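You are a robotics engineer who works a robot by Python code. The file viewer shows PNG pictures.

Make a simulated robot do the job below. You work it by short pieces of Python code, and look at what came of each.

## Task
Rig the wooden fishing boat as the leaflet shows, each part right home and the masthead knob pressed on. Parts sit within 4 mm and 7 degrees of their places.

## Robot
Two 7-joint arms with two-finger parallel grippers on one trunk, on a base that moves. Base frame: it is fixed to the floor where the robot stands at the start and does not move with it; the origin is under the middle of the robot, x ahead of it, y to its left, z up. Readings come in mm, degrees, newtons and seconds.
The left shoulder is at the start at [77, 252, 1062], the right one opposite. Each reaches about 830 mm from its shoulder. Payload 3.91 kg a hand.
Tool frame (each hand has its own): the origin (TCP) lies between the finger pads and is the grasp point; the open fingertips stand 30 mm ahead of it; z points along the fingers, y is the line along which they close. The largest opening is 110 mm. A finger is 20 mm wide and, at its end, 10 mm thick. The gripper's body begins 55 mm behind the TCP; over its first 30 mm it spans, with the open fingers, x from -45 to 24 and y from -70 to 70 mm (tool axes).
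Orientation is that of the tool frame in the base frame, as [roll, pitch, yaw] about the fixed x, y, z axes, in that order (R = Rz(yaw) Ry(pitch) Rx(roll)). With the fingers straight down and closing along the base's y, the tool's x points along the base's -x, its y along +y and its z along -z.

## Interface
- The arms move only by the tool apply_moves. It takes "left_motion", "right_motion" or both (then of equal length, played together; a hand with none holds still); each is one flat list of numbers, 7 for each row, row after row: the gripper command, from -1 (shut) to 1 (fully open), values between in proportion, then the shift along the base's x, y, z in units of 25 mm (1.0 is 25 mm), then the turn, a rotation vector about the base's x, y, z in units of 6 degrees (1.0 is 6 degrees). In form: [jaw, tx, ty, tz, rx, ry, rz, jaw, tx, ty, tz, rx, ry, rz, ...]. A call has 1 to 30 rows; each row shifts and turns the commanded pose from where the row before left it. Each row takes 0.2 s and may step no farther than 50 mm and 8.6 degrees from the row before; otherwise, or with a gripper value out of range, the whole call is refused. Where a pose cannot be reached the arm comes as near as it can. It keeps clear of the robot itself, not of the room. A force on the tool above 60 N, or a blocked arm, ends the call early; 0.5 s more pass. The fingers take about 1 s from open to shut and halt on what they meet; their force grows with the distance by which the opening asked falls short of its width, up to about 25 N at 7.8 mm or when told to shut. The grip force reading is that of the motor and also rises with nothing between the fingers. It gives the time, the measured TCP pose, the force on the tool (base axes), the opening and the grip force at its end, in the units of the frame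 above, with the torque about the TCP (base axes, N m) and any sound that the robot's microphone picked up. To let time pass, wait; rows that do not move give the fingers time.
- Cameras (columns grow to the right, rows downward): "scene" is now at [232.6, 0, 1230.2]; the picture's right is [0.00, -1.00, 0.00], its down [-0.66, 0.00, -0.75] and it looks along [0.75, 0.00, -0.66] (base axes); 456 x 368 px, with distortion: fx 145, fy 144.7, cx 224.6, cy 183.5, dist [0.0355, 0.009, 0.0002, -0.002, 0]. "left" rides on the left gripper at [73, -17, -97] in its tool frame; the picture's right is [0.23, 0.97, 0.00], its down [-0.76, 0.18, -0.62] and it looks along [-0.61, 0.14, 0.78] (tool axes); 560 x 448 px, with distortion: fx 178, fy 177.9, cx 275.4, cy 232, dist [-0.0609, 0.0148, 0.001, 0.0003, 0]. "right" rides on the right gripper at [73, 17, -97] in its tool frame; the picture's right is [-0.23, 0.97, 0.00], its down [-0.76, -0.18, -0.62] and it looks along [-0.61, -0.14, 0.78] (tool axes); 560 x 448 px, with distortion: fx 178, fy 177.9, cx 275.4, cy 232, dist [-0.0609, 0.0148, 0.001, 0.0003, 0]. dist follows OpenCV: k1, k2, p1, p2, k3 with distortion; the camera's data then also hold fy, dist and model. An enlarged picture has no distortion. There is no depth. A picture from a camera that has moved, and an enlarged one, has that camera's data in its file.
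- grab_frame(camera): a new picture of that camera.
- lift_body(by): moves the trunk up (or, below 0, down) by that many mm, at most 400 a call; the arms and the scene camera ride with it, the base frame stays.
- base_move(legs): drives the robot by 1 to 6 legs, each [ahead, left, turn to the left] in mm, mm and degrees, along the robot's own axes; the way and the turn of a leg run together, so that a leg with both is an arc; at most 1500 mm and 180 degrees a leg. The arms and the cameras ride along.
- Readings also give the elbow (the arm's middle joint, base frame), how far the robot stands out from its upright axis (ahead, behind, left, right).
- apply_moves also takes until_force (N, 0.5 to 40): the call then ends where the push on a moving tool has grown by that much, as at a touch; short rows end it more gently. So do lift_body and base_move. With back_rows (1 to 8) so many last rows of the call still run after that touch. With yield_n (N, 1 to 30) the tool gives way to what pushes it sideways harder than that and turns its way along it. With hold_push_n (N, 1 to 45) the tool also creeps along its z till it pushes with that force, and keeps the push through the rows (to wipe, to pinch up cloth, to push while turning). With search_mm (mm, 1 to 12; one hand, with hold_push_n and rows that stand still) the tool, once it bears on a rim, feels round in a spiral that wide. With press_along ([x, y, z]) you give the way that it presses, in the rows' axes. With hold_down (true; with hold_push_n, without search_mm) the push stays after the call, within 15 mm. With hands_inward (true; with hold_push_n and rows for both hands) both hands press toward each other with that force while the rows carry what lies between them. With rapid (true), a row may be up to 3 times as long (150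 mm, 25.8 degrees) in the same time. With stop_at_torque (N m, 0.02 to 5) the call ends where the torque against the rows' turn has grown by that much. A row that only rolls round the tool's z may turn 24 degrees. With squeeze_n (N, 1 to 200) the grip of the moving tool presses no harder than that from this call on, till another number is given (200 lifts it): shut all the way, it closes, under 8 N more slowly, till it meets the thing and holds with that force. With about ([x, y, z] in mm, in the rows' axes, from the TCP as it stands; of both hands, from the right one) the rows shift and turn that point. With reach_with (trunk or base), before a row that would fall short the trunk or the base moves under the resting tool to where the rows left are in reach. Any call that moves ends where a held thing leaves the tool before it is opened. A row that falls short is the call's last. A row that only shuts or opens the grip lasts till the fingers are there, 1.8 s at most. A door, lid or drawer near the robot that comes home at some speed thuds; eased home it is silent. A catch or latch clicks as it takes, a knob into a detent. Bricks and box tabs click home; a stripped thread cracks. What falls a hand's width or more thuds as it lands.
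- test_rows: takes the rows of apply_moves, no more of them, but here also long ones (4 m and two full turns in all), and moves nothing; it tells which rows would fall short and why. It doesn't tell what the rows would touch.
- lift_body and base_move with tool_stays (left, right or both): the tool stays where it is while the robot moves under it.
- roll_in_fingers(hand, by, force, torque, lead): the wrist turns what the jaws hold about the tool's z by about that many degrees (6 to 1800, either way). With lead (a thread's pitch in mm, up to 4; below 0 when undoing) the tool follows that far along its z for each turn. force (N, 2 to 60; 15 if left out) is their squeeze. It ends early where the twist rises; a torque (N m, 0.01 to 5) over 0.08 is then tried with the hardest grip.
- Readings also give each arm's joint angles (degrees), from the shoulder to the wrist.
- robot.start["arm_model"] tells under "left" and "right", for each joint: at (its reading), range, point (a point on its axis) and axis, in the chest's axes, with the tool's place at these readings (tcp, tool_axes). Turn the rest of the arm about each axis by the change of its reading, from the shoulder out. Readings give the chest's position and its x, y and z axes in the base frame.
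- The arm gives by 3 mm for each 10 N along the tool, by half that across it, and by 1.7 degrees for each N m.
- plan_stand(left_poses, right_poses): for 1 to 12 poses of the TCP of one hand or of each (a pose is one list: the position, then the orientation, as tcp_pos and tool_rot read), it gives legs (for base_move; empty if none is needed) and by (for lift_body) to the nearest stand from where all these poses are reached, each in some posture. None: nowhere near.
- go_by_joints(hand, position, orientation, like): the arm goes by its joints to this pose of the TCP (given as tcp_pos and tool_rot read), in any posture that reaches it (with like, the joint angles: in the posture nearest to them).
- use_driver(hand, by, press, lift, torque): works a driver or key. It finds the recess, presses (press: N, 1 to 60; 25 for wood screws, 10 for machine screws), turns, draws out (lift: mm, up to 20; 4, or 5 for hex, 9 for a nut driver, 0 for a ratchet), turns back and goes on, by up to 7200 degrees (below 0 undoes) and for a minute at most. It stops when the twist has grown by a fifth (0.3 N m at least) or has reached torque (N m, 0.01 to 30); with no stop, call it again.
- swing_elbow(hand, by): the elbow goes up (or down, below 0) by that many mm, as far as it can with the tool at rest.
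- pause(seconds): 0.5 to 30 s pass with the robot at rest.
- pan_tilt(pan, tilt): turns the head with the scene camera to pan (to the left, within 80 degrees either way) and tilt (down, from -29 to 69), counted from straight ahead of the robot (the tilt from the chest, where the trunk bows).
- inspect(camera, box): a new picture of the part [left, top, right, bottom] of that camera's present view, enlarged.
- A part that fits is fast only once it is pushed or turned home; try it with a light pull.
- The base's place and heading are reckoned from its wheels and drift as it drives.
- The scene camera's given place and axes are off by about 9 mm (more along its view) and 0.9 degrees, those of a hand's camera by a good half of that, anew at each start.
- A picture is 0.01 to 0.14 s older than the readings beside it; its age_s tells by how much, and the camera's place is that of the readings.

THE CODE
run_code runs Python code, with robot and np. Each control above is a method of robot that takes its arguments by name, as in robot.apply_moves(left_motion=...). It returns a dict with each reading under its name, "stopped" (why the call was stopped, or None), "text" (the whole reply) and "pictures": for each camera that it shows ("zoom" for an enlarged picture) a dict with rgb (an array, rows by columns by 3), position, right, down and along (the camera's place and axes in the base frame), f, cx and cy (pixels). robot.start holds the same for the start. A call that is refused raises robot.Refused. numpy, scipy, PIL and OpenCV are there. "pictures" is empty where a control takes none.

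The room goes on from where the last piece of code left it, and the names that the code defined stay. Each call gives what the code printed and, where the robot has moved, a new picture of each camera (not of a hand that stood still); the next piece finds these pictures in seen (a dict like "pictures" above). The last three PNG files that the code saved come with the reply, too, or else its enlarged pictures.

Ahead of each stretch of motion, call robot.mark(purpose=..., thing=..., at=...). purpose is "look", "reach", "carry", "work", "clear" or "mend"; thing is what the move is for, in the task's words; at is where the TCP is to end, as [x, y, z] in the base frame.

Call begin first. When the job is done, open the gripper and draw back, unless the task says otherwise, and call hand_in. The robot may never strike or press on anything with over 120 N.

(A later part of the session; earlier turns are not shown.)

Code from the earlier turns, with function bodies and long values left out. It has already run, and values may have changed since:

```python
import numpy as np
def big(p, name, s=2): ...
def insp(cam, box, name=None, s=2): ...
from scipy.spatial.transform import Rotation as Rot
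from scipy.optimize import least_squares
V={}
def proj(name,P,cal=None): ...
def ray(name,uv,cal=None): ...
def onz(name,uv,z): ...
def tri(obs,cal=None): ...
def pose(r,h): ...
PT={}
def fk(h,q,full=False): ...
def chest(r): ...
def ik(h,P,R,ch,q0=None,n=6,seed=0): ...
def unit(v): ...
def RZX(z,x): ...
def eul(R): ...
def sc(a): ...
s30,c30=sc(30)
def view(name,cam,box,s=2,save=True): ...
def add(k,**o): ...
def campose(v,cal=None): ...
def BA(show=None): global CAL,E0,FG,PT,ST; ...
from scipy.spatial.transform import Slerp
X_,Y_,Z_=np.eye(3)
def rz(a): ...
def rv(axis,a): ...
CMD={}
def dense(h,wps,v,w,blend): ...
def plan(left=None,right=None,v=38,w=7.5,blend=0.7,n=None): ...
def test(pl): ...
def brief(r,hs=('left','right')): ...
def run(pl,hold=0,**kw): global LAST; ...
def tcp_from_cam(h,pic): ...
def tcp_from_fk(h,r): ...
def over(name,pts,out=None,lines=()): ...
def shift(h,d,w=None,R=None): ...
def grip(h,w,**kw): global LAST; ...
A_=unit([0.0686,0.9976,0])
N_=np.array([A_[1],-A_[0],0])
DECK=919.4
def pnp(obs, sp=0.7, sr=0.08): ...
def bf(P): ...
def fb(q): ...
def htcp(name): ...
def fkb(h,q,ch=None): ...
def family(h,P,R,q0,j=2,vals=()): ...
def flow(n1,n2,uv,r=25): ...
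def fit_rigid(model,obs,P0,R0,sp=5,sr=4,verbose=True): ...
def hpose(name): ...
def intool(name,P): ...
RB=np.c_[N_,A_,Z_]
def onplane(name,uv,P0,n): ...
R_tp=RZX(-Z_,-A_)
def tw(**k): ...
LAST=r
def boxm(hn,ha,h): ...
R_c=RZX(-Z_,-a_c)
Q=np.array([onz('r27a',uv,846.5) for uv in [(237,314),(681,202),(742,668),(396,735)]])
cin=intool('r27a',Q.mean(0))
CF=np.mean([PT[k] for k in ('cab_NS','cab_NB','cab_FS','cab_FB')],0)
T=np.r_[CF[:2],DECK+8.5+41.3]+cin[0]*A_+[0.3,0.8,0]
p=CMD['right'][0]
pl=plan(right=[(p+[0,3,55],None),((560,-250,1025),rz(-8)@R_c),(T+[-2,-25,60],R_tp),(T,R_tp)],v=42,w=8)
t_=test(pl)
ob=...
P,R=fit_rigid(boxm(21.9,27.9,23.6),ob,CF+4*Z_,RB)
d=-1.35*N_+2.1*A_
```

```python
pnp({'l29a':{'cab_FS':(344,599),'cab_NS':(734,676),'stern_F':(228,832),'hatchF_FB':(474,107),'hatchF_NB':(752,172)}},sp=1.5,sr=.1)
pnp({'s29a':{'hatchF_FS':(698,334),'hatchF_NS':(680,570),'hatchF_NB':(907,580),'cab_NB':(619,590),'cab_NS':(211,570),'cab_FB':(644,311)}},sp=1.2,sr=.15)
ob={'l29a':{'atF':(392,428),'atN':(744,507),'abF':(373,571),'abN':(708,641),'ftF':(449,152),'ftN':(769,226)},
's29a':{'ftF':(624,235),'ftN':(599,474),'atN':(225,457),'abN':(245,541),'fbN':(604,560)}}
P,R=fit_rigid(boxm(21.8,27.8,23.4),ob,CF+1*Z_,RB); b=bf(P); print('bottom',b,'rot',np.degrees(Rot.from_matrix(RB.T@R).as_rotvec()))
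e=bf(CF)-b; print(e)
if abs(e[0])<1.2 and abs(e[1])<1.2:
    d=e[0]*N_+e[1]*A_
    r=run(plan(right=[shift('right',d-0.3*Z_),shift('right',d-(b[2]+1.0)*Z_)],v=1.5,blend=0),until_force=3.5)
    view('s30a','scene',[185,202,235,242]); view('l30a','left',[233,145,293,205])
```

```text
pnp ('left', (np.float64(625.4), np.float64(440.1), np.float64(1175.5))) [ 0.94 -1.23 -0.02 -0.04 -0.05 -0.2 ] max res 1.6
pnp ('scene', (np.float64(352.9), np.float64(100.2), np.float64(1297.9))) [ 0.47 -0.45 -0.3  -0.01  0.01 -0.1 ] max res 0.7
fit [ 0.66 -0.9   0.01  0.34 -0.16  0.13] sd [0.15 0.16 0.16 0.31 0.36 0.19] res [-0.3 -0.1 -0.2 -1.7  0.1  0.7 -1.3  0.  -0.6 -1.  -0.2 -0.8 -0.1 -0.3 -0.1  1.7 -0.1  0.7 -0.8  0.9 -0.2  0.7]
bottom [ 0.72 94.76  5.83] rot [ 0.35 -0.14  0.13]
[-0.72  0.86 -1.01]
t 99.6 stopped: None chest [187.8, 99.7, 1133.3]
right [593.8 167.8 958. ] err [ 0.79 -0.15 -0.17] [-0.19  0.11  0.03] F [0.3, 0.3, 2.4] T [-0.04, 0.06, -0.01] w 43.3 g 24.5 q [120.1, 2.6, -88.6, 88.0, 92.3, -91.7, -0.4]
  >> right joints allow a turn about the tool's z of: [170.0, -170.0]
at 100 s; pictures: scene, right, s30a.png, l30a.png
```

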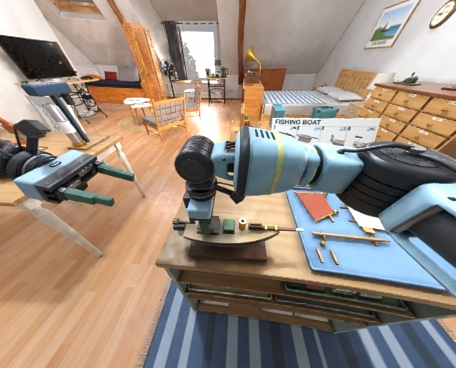

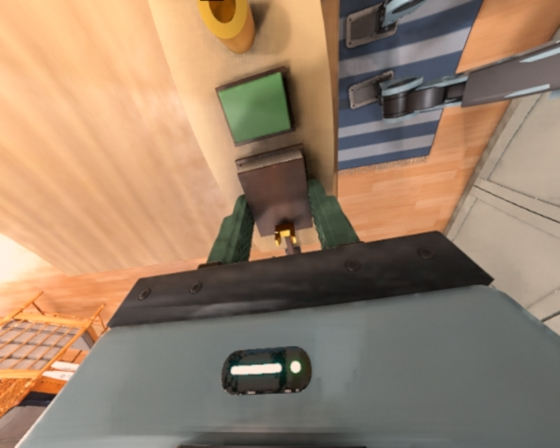

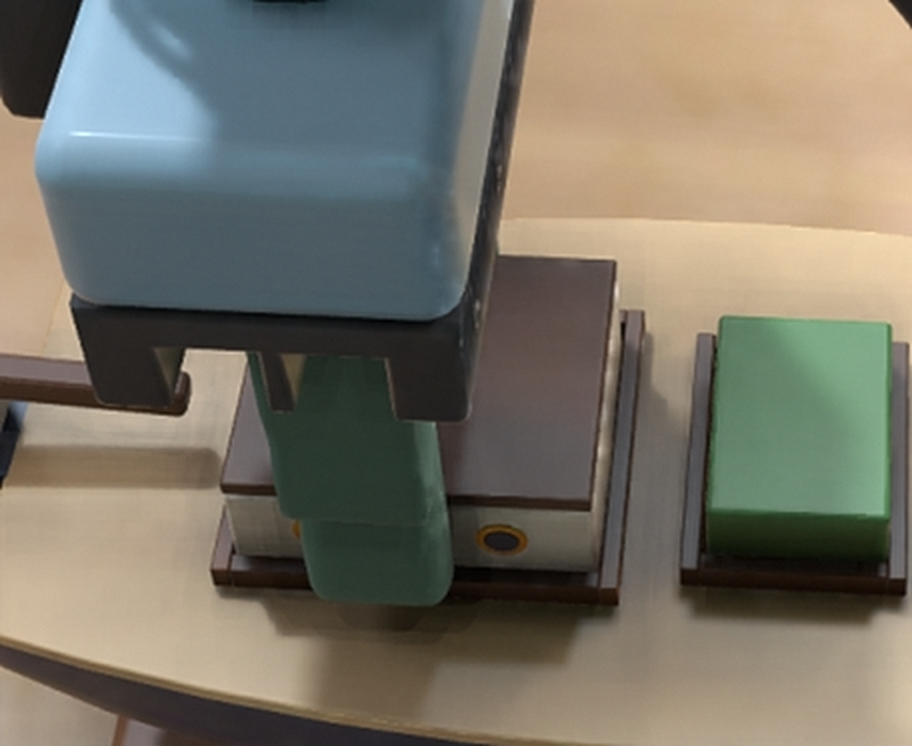

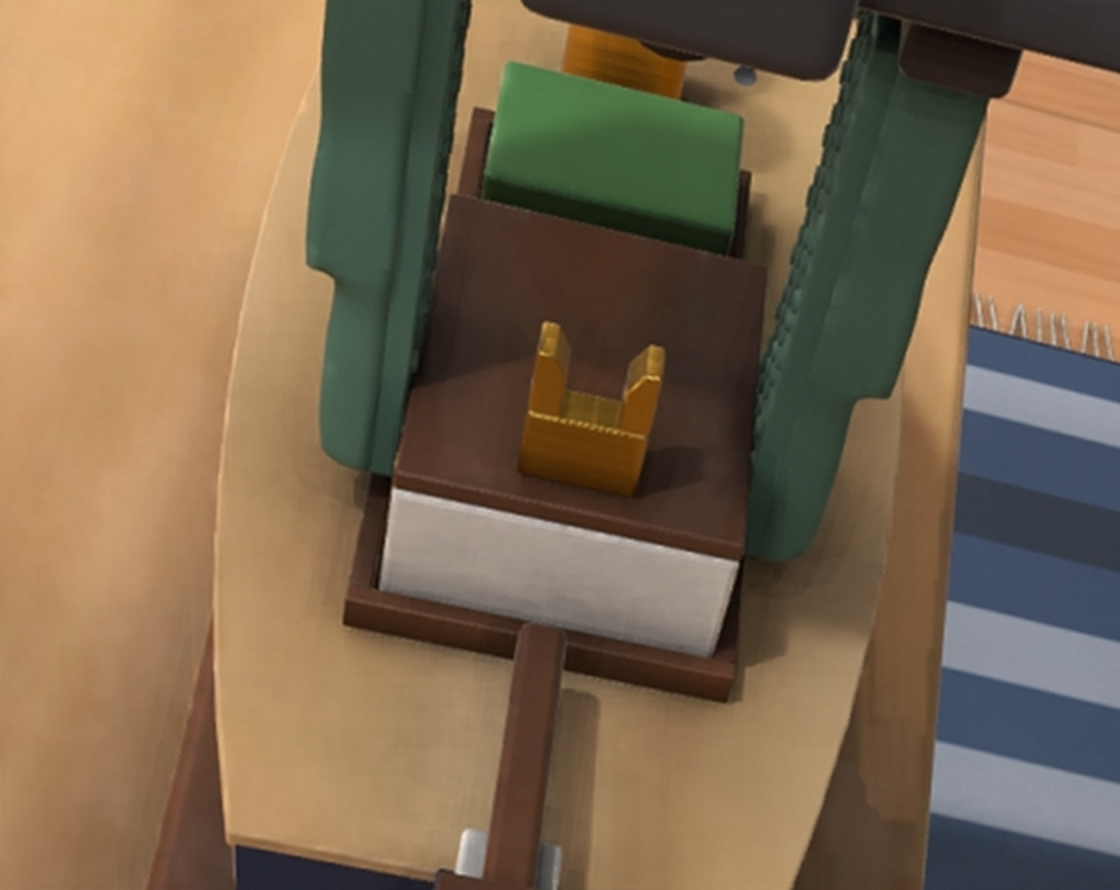

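```python
robot.mark(purpose='clear',thing='cabin',at=[594,160,1020])
grip('right',58)
m_=unit((PT['mast_top']-PT['mast_foot'])*[1,1,0]); print(PT['mast_foot'],PT['mast_top'],m_)
R_m=RZX(-s30*m_-c30*Z_,-m_); GP=PT['mast_foot']+90*m_; GP[2]=837.2; G_m=GP-23*R_m[:,2]; p=CMD['right'][0]
Rv=np.c_[np.cross(Z_,-m_),-m_*0,Z_*0]
u_m=np.array([np.cos(np.radians(58)),np.sin(np.radians(58)),0]); R_mp=RZX(c30*u_m-s30*Z_,-Z_)
MH=PT['mast_hole'].copy(); T_mp=MH+(90+8)*Z_-23*R_mp[:,2]
print(ik('right',G_m,R_m,chest(LAST),q0=np.array([100,70,-70,120,90,-70,150.]),n=1),ik('right',T_mp,R_mp,chest(LAST),q0=np.array([104,48,-58,133,80,-53,15.]),n=1),ik('right',T_mp-42*Z_,R_mp,chest(LAST),q0=np.array([104,48,-58,133,80,-53,15.]),n=1))
pl=plan(right=[(p+[0,-5,62],None,50),((575,-80,1030),rz(-85)@R_tp,30),(G_m+[0,-12,80],rz(8)@R_m,24),(G_m+[0,0,30],R_m,24)],v=44,w=8.2); t_=test(pl)
```

```text
t 100.2 stopped: None chest [187.9, 99.7, 1133.3]
right [593.5 168.4 957.8] err [ 0.49  0.45 -0.37] [-0.19  0.11  0.03] F [0.4, 0.4, -0.7] T [0.02, 0.02, 0.0] w 58.1 g 0.0 q [120.0, 2.6, -88.7, 88.0, 92.3, -91.7, -0.4]
  >> right joints allow a turn about the tool's z of: [170.0, -170.0]
[ 617.65 -181.59  837.41] [ 593.84 -406.09  836.88] [-0.11 -0.99 -0.  ]
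(np.float64(0.002755012403718971), array([ 78.64,  74.65, -60.46,  98.87, 106.96, -70.11, 111.86])) (np.float64(0.0016964781629024448), array([ 98.54,  47.32, -61.4 , 136.82,  61.38, -56.28,  32.99])) (np.float64(0.0017064388269275857), array([ 90.73,  47.64, -62.16, 137.19,  54.54, -54.03,  31.25]))
{'right': 27} every row is in reach
at 100 s; pictures: scene, right
```

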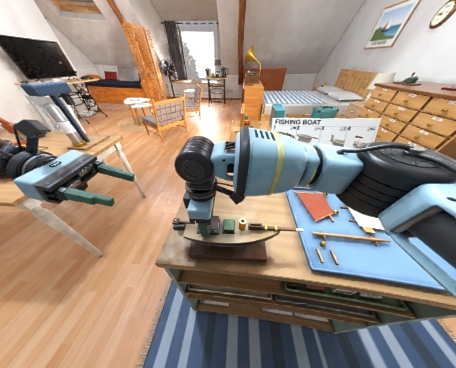

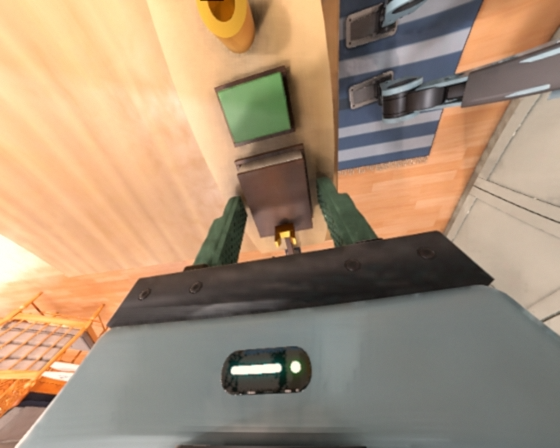

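```python
robot.mark(purpose='reach',thing='mast',at=G_m.round(1).tolist())
r=run(pl)
view('r31a','right',[170,20,390,260],save=False); over('r31a',['mast_foot','mast_top','knob_ball','ms_peak','ms_throat','ringG',GP]); view('s31a','scene',[305,215,405,270]); view('s31b','scene',[165,200,255,250]); print(htcp('r31a'))
```

```text
t 106.0 stopped: None chest [188.4, 101.2, 1137.6]
right [ 606.9 -283.7  888.2] err [-0.04 -1.18  1.08] [0.02 0.17 0.25] F [-1.0, -0.3, 0.1] T [-0.01, 0.02, 0.0] w 24.1 g 0.1 q [107.3, 77.5, -90.9, 100.3, 114.4, -66.8, 110.7]
  >> right joints allow a turn about the tool's z of: [60.0, -280.0]
[ 604.34 -284.29  888.05]
at 106 s; pictures: scene, right, r31a.png, s31a.png, s31b.png
```

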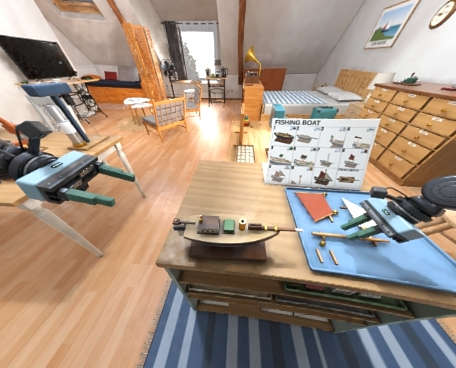

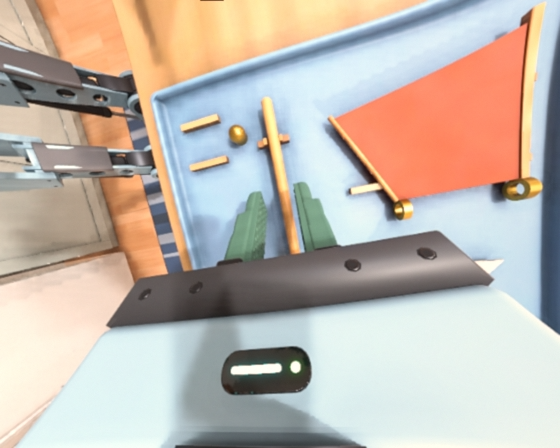

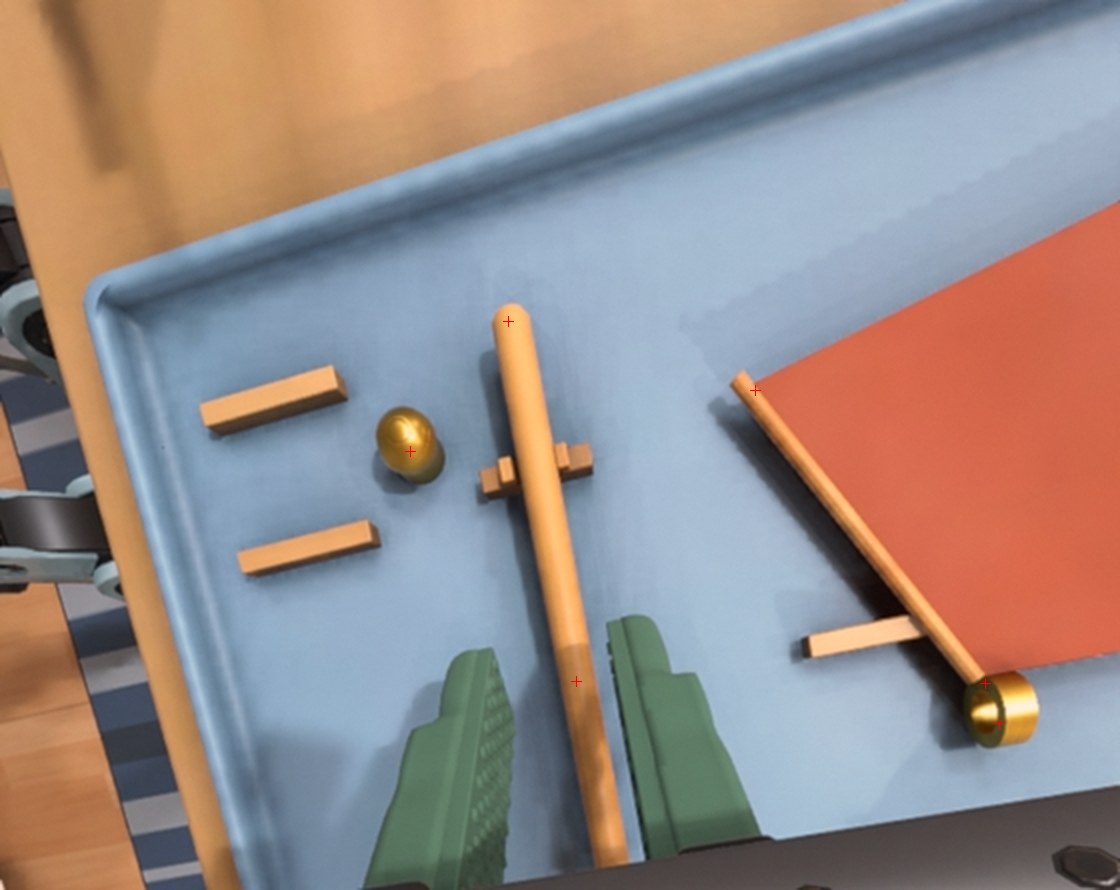

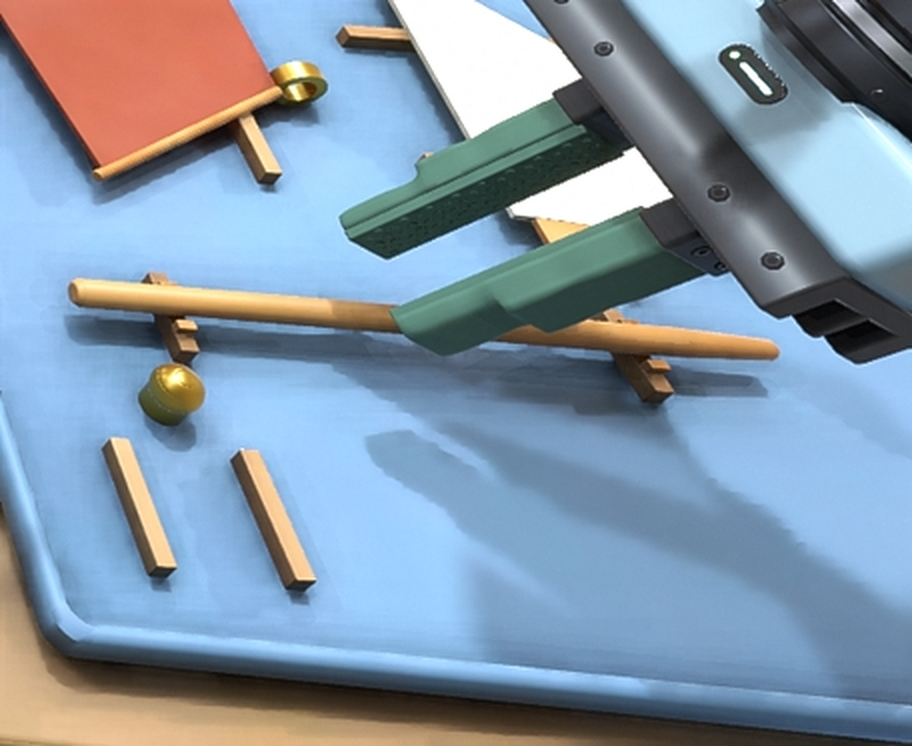

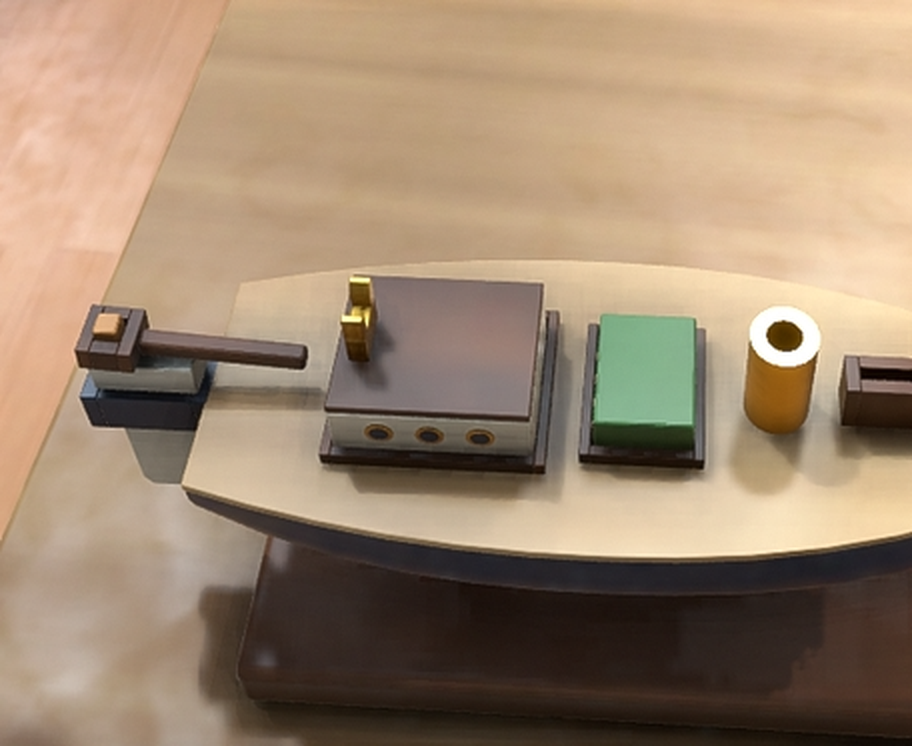

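```python
view('r31b','right',[320,0,560,230]); view('r31c','right',[215,110,265,160]); view('s31c','scene',[290,185,350,232])
L=np.array([onz('r31a',uv,837.2) for uv in [(513,330),(548,520),(579,680),(611,860)]]); print(L,unit(L[-1]-L[0]),[intool('r31a',x)[1].round(2) for x in L])
yR=CMD['right'][1][:,1]; off=np.mean([intool('r31a',x)[1] for x in L[2:]]); print(off)
r=run(plan(right=[shift('right',0.8*off*yR+[0,1,-10],22),shift('right',0.8*off*yR+[0,1.2,-30.4],20)],v=8),until_force=4)
if not r['stopped']: r=grip('right',0)
print(tcp_from_cam('right',view('r32a','right',[225,70,335,260],save=False)|{'position':V['r32a']['pos']}))
```

```text
[[ 618.05 -183.61  837.2 ]
 [ 613.07 -229.27  837.2 ]
 [ 608.94 -270.81  837.2 ]
 [ 603.16 -320.93  837.2 ]] [-0.11 -0.99  0.  ] [np.float64(3.62), np.float64(3.28), np.float64(3.37), np.float64(2.69)]
3.0300560901238427
t 108.0 stopped: None chest [188.4, 101.2, 1137.6]
right [ 608.1 -284.3  856.4] err [-1.25 -2.72 -0.32] [ 0.2  -0.02  0.25] F [-0.6, -0.5, 0.1] T [0.03, -0.01, -0.04] w 19.8 g 0.1 q [103.8, 75.9, -91.7, 98.0, 113.9, -63.3, 108.2]
  >> right joints allow a turn about the tool's z of: [60.0, -280.0]
t 108.6 stopped: None chest [188.4, 101.2, 1137.6]
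right [ 607.9 -284.3  856.4] err [-1.45 -2.72 -0.32] [0.21 0.07 0.3 ] F [-0.1, 0.6, -0.5] T [-0.02, -0.01, 0.02] w 8.1 g 25.1 q [103.7, 75.9, -91.7, 98.1, 113.9, -63.3, 108.2]
  >> right joints allow a turn about the tool's z of: [60.0, -280.0]
[ 607.57 -284.21  857.17]
at 109 s; pictures: scene, right, r31b.png, r31c.png, s31c.png
```

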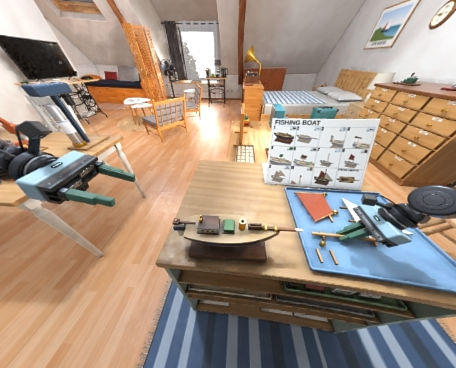

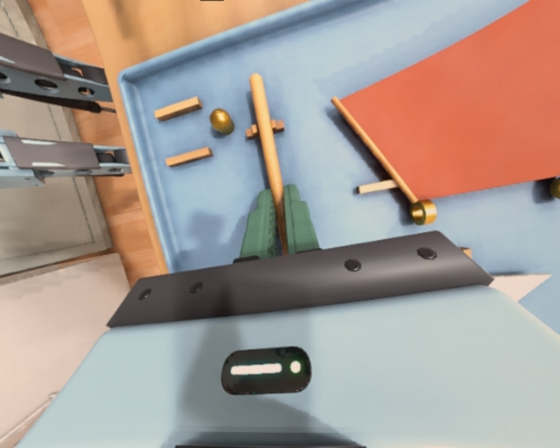

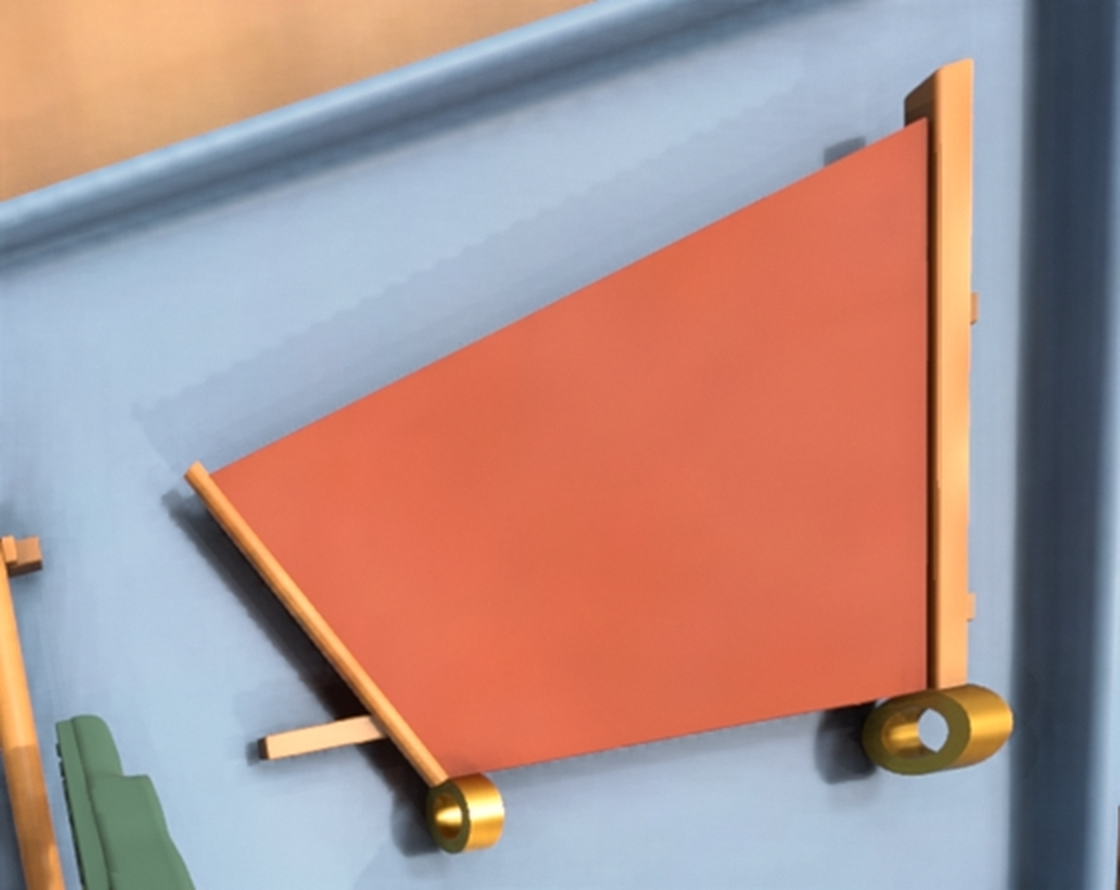

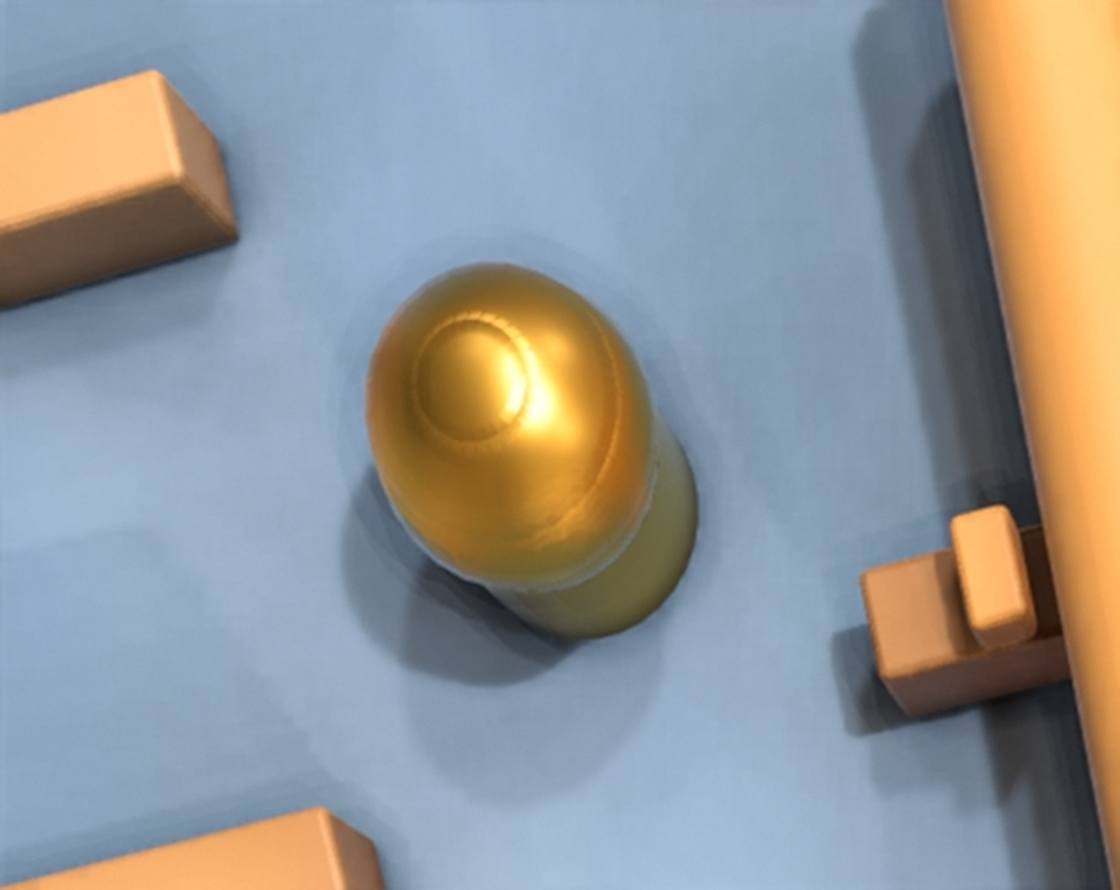

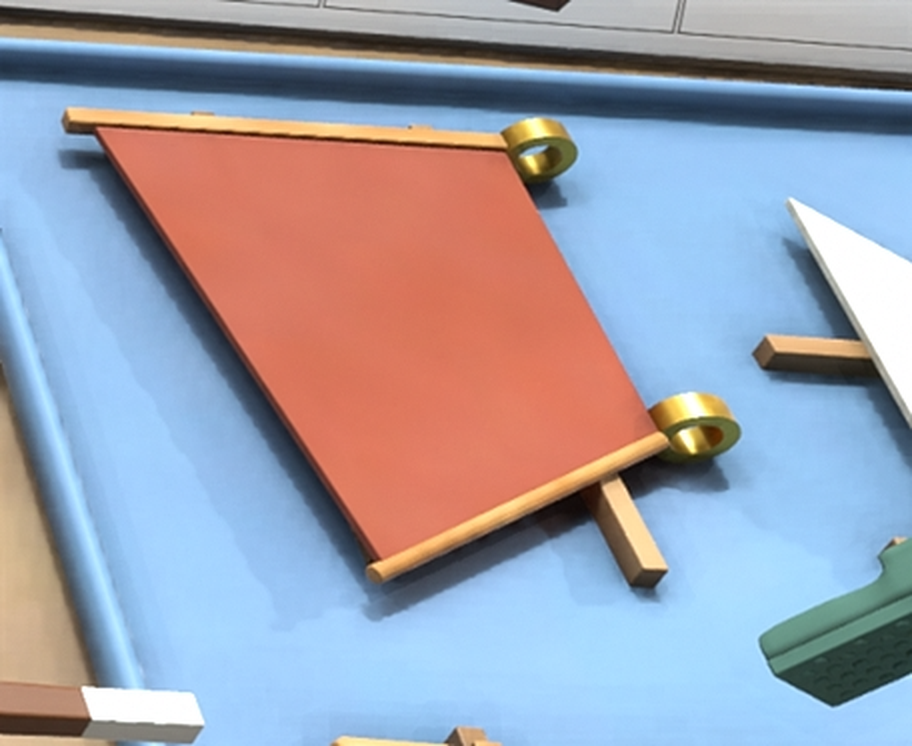

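```python
def mid(Ra,Rb,u): return Slerp([0,1],Rot.from_matrix(np.array([Ra,Rb])))([u]).as_matrix()[0]
p=CMD['right'][0]; T_mp=MH+(93+8)*Z_-23*R_mp[:,2]+[0.5,0.5,0]
pl=plan(right=[(p+[0,0,60],R_m),((590,-170,1060),mid(R_m,R_mp,.55)),(T_mp+[-2,-15,35],R_mp),(T_mp,R_mp)],v=38,w=7.5); t_=test(pl)
g_in=np.array([0,0,23.]); m_in=R_m.T@m_
for P,R in zip(pl['right'][1][::2],pl['right'][2][::2]):
    g=P+R@g_in; print(P.round(),'foot',(g-93*R@m_in).round(),'top',(g+133*R@m_in).round(),'cam',(P+R@[73,17,-97]).round())
```

```text
{'right': 27} every row is in reach
[ 609. -282.  857.] foot [ 620. -178.  837.] top [ 597. -402.  837.] cam [ 628. -269.  977.]
[ 609. -281.  894.] foot [ 620. -177.  874.] top [ 596. -402.  874.] cam [ 628. -268. 1015.]
[ 607. -268.  933.] foot [ 608. -165.  910.] top [ 612. -391.  918.] cam [ 609. -249. 1054.]
[ 604. -250.  957.] foot [ 591. -149.  926.] top [ 632. -370.  951.] cam [ 581. -226. 1075.]
[ 601. -232.  980.] foot [ 577. -137.  940.] top [ 649. -345.  988.] cam [ 554. -207. 1090.]
[ 598. -214. 1003.] foot [ 565. -126.  953.] top [ 662. -317. 1027.] cam [ 529. -193. 1102.]
[ 595. -196. 1026.] foot [ 557. -118.  965.] top [ 670. -284. 1068.] cam [ 507. -184. 1111.]
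[ 591. -178. 1049.] foot [ 552. -110.  977.] top [ 672. -249. 1109.] cam [ 490. -177. 1118.]
[ 588. -148. 1064.] foot [551. -91. 982.] top [ 669. -201. 1141.] cam [ 478. -163. 1115.]
[ 586. -108. 1072.] foot [554. -62. 982.] top [ 659. -142. 1165.] cam [ 472. -140. 1105.]
[ 583.  -67. 1080.] foot [560. -32. 983.] top [ 644.  -84. 1186.] cam [ 472. -118. 1097.]
[ 580.  -27. 1089.] foot [569.  -1. 986.] top [ 624.  -28. 1204.] cam [ 478.  -95. 1090.]
[ 577.   13. 1096.] foot [580.  33. 991.] top [ 600.   25. 1216.] cam [ 490.  -72. 1086.]
[ 577.   44. 1075.] foot [588.  61. 971.] top [ 588.   61. 1197.] cam [ 499.  -49. 1061.]
at 109 s; pictures: scene
```

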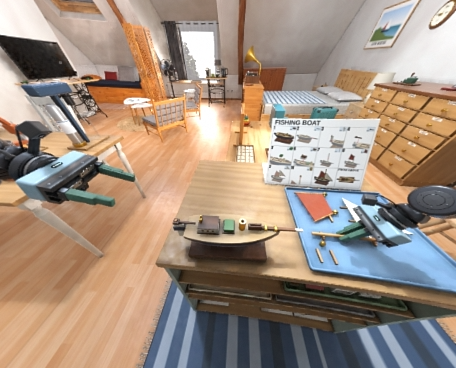

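```python
robot.mark(purpose='carry',thing='mast',at=T_mp.round(1).tolist())
r=run(pl)
view('r33a','right',[225,30,305,120]); view('s33a','scene',[215,185,275,240]); view('l33a','left',[240,105,305,160]); print(htcp('r33a'))
```

```text
t 114.5 stopped: None chest [189.0, 99.5, 1133.3]
right [ 576.4   48.  1066.1] err [-1.37 -1.58  0.24] [ 0.08 -0.05  0.1 ] F [-0.6, 0.1, 0.0] T [0.0, -0.03, 0.01] w 8.1 g 24.8 q [119.0, 51.8, -83.0, 137.1, 60.4, -43.7, 42.1]
  >> right joints allow a turn about the tool's z of: [180.0, -290.0]
[ 577.4    46.6  1065.23]
at 114 s; pictures: scene, right, r33a.png, s33a.png, l33a.png
```

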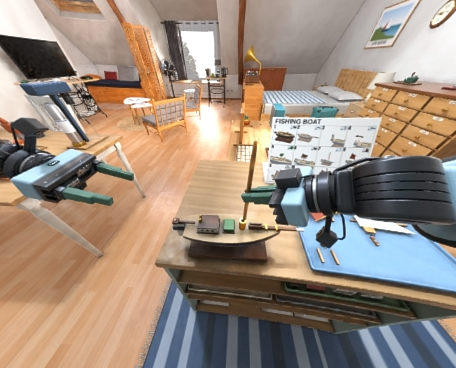

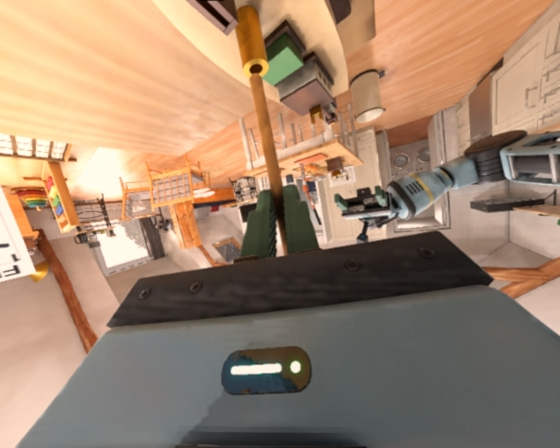

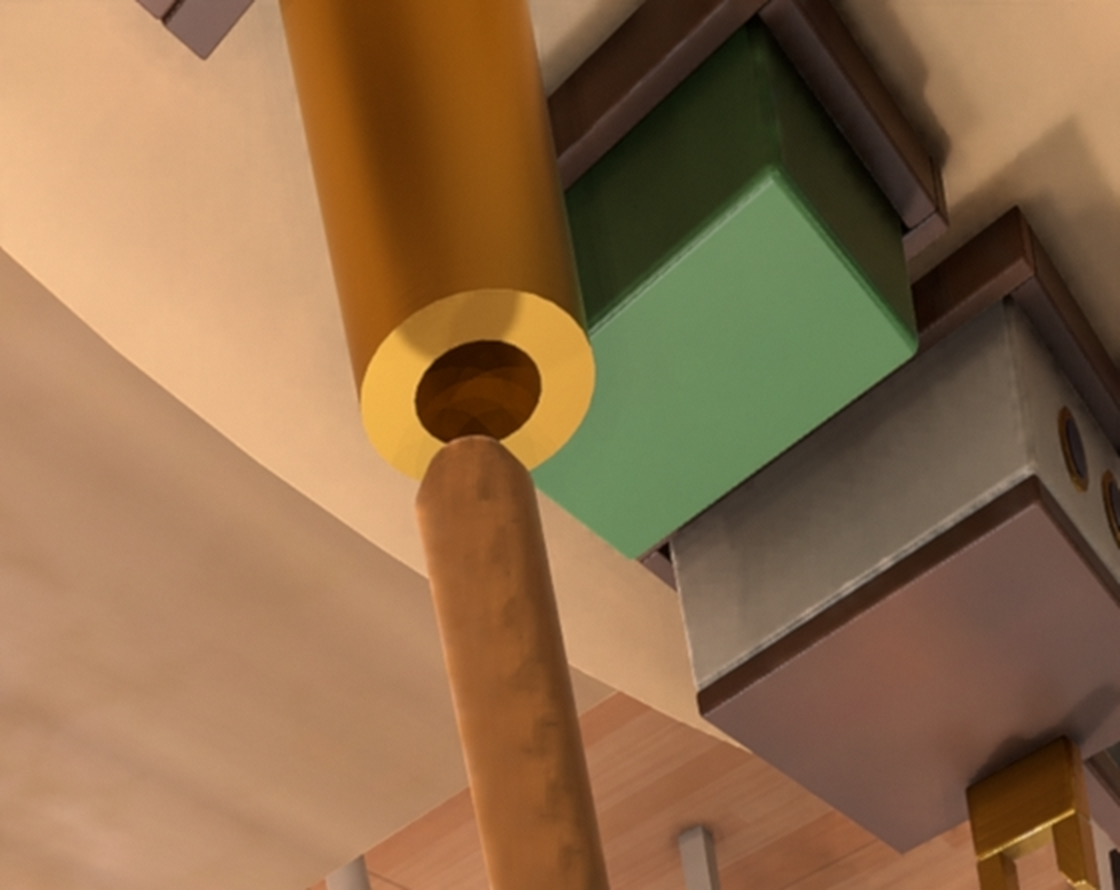

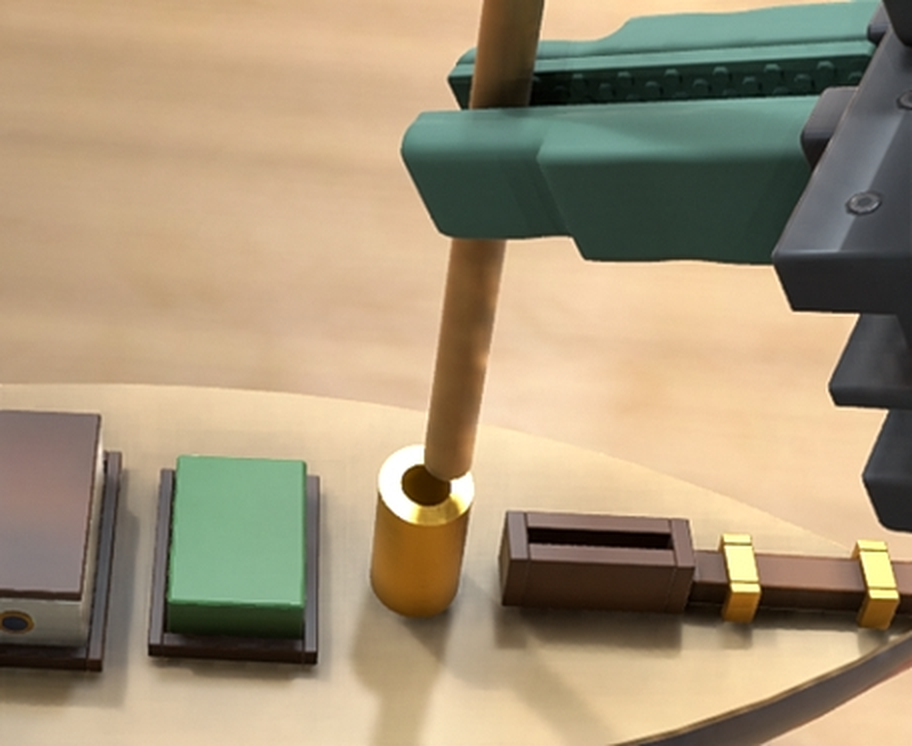

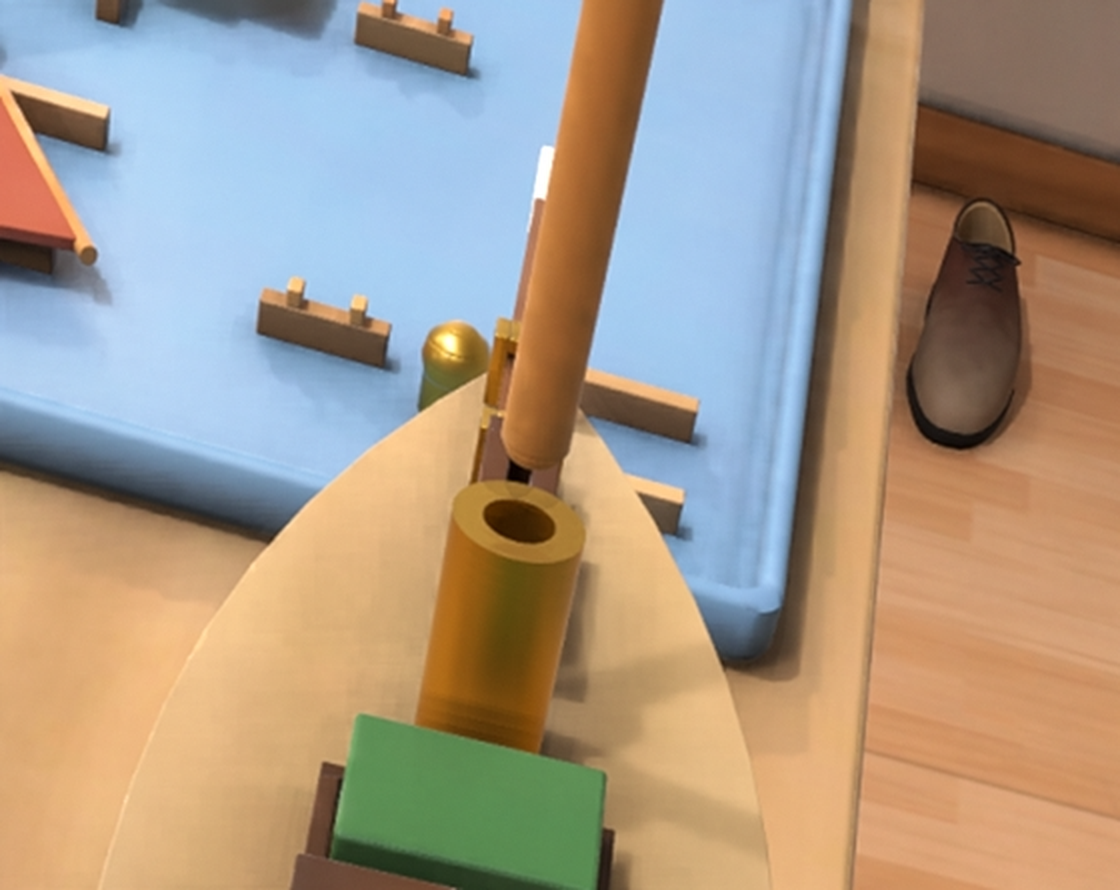

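```python
view('l33b','left',[250,20,340,140]); view('s33b','scene',[225,135,285,195])
pnp({'r33a':{'mast_hole':(478,393),'slot_FS':(205,60),'hatchF_NS':(949,225),'cab_NB':(1032,257)}},sp=1.5,sr=.1)
pnp({'s33a':{'mast_hole':(426,484),'hatchF_FS':(162,469),'hatchF_NS':(148,646),'hatchF_NB':(318,652),'hatchF_FB':(319,476),'slot_FS':(506,511),'slot_FB':(689,519),'slot_NB':(694,568),'cab_NB':(103,659)}},sp=1.2,sr=.15)
pnp({'l33a':{'mast_hole':(519,521),'hatchF_FB':(323,762),'hatchF_NB':(614,830)}},sp=1.5,sr=.1)
def fitline(obs,z0):
    def res(x):
        P=fb([x[0],x[1],z0]); d=unit(Z_+np.radians(x[2])*N_+np.radians(x[3])*A_); r=[]
        for n,uvs in obs.items():
            for uv in uvs:
                o,e=ray(n,uv); c=unit(np.cross(d,e)); r.append((o-P)@c)
        return np.array(r)
    s=least_squares(res,np.zeros(4)); print('line at z',z0,'n,a',s.x[:2],'lean n,a',s.x[2:],'res',s.fun); return s.x
x=fitline({'r33a':[(478,515),(548,880)],'s33a':[(449,458),(477,250),(512,10)],'l33a':[(538,432),(621,10)]},42)
for n,uv in [('r33a',(478,515)),('l33a',(538,440)),('s33a',(448,458))]:
    o,d=ray(n,uv); c=np.cross(Z_,np.cross(d,Z_)); print(bf(onplane(n,uv,fb([x[0],x[1],42]),c)))
print([bf(onz('r33a',uv,MH[2])) for uv in [(415,403),(541,385)]],bf(MH))
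```

```text
pnp ('right', (np.float64(499.3), np.float64(-46.7), np.float64(1050.3))) [ 0.02 -0.65 -0.79 -0.04 -0.01 -0.06] max res 5.2
pnp ('scene', (np.float64(353.9), np.float64(100.1), np.float64(1295.1))) [-0.01 -0.57 -0.19 -0.01 -0.01 -0.08] max res 1.3
pnp ('left', (np.float64(627.0), np.float64(440.9), np.float64(1174.6))) [-1.69 -1.41  1.54 -0.06  0.   -0.05] max res 0.6
line at z 42 n,a [-0.05 -3.84] lean n,a [-0.34  0.11] res [-0.05 -0.34  0.06  0.21 -0.07 -0.19 -0.16]
[-0.02 -3.86 44.32]
[-0.46 -3.83 43.38]
[-0.01 -3.59 43.46]
[array([ 3.93, -3.64, 33.96]), array([-3.78,  2.98, 33.96])] [ 0.    0.   33.96]
at 114 s; pictures: l33b.png, s33b.png
```

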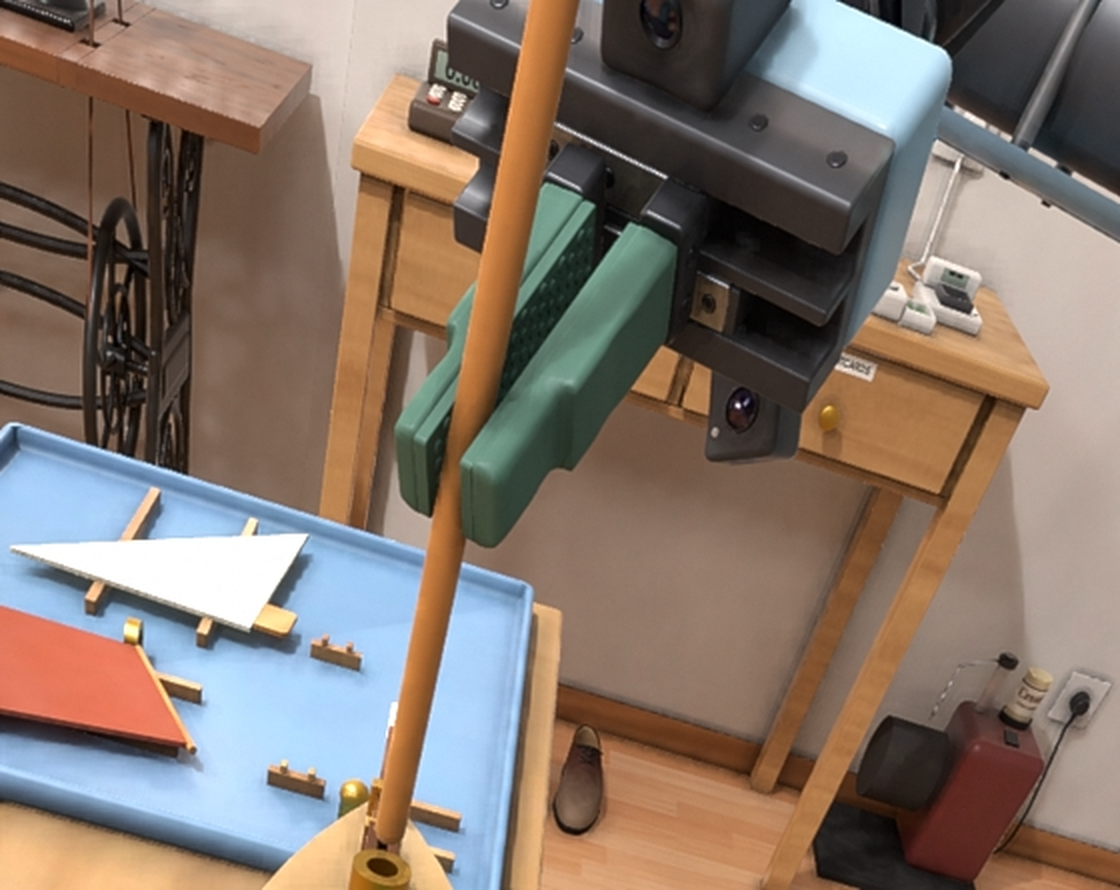

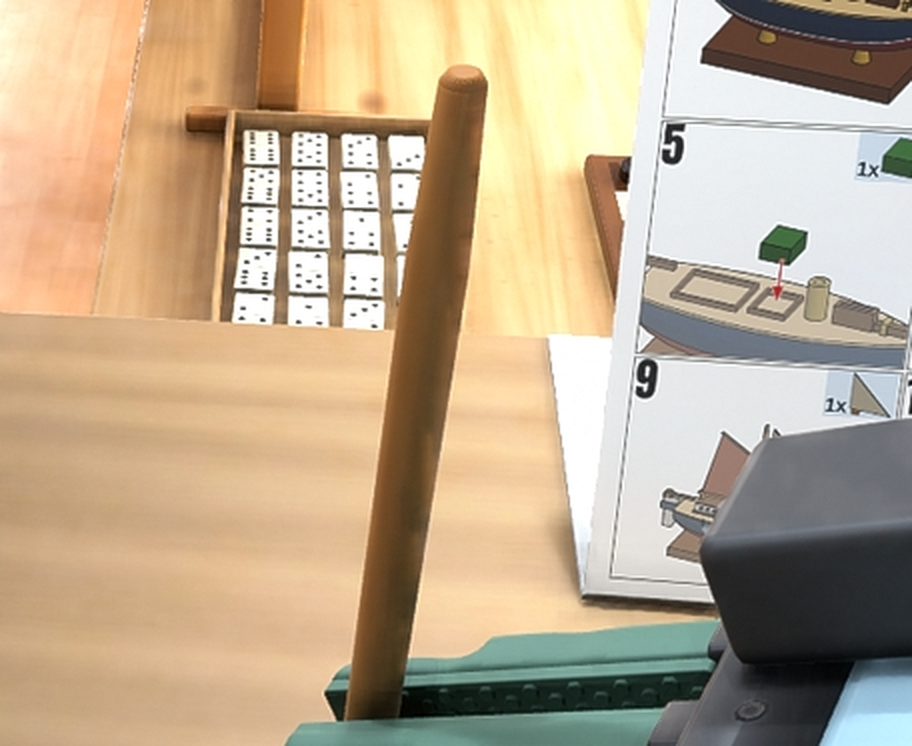

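```python
x=fitline({'r33a':[(478,515),(548,880)],'s33a':[(449,458),(477,250),(512,10)],'l33a':[(538,432),(621,10)],'l33b':[(553,10),(500,290)],'s33b':[(463,90),(410,500)]},42)
d=3.9*A_+0.05*N_
r=run(plan(right=[shift('right',d-3*Z_),shift('right',d-13*Z_)],v=2.5,blend=0),until_force=2.5)
view('r34a','right',[225,40,305,130]); view('s34a','scene',[215,185,275,240]); view('l34a','left',[240,105,305,160])
```

```text
line at z 42 n,a [ 0.   -3.77] lean n,a [-0.57 -0.11] res [-0.05 -0.37 -0.01  0.41  0.38 -0.23 -0.    0.26 -0.41  0.25 -0.81]
t 116.5 stopped: stopped in row 8 (right hand): the force on the tool changed by as much as was asked; the commanded pose now lies on the row's line, as far along as the tool got chest [189.1, 99.5, 1133.3]
right [ 577.6   53.6 1057.1] err [0. 0. 0.] [0. 0. 0.] F [0.4, -0.2, 0.4] T [-0.02, -0.02, -0.03] w 8.1 g 25.1 q [117.5, 50.9, -83.2, 137.0, 57.9, -43.9, 43.1]
  >> right joints allow a turn about the tool's z of: [180.0, -290.0]
  >> stopped in row 8 (right hand): the force on the tool changed by as much as was asked; the commanded pose now lies on the row's line, as far along as the tool got
at 116 s; pictures: scene, right, r34a.png, s34a.png, l34a.png
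```

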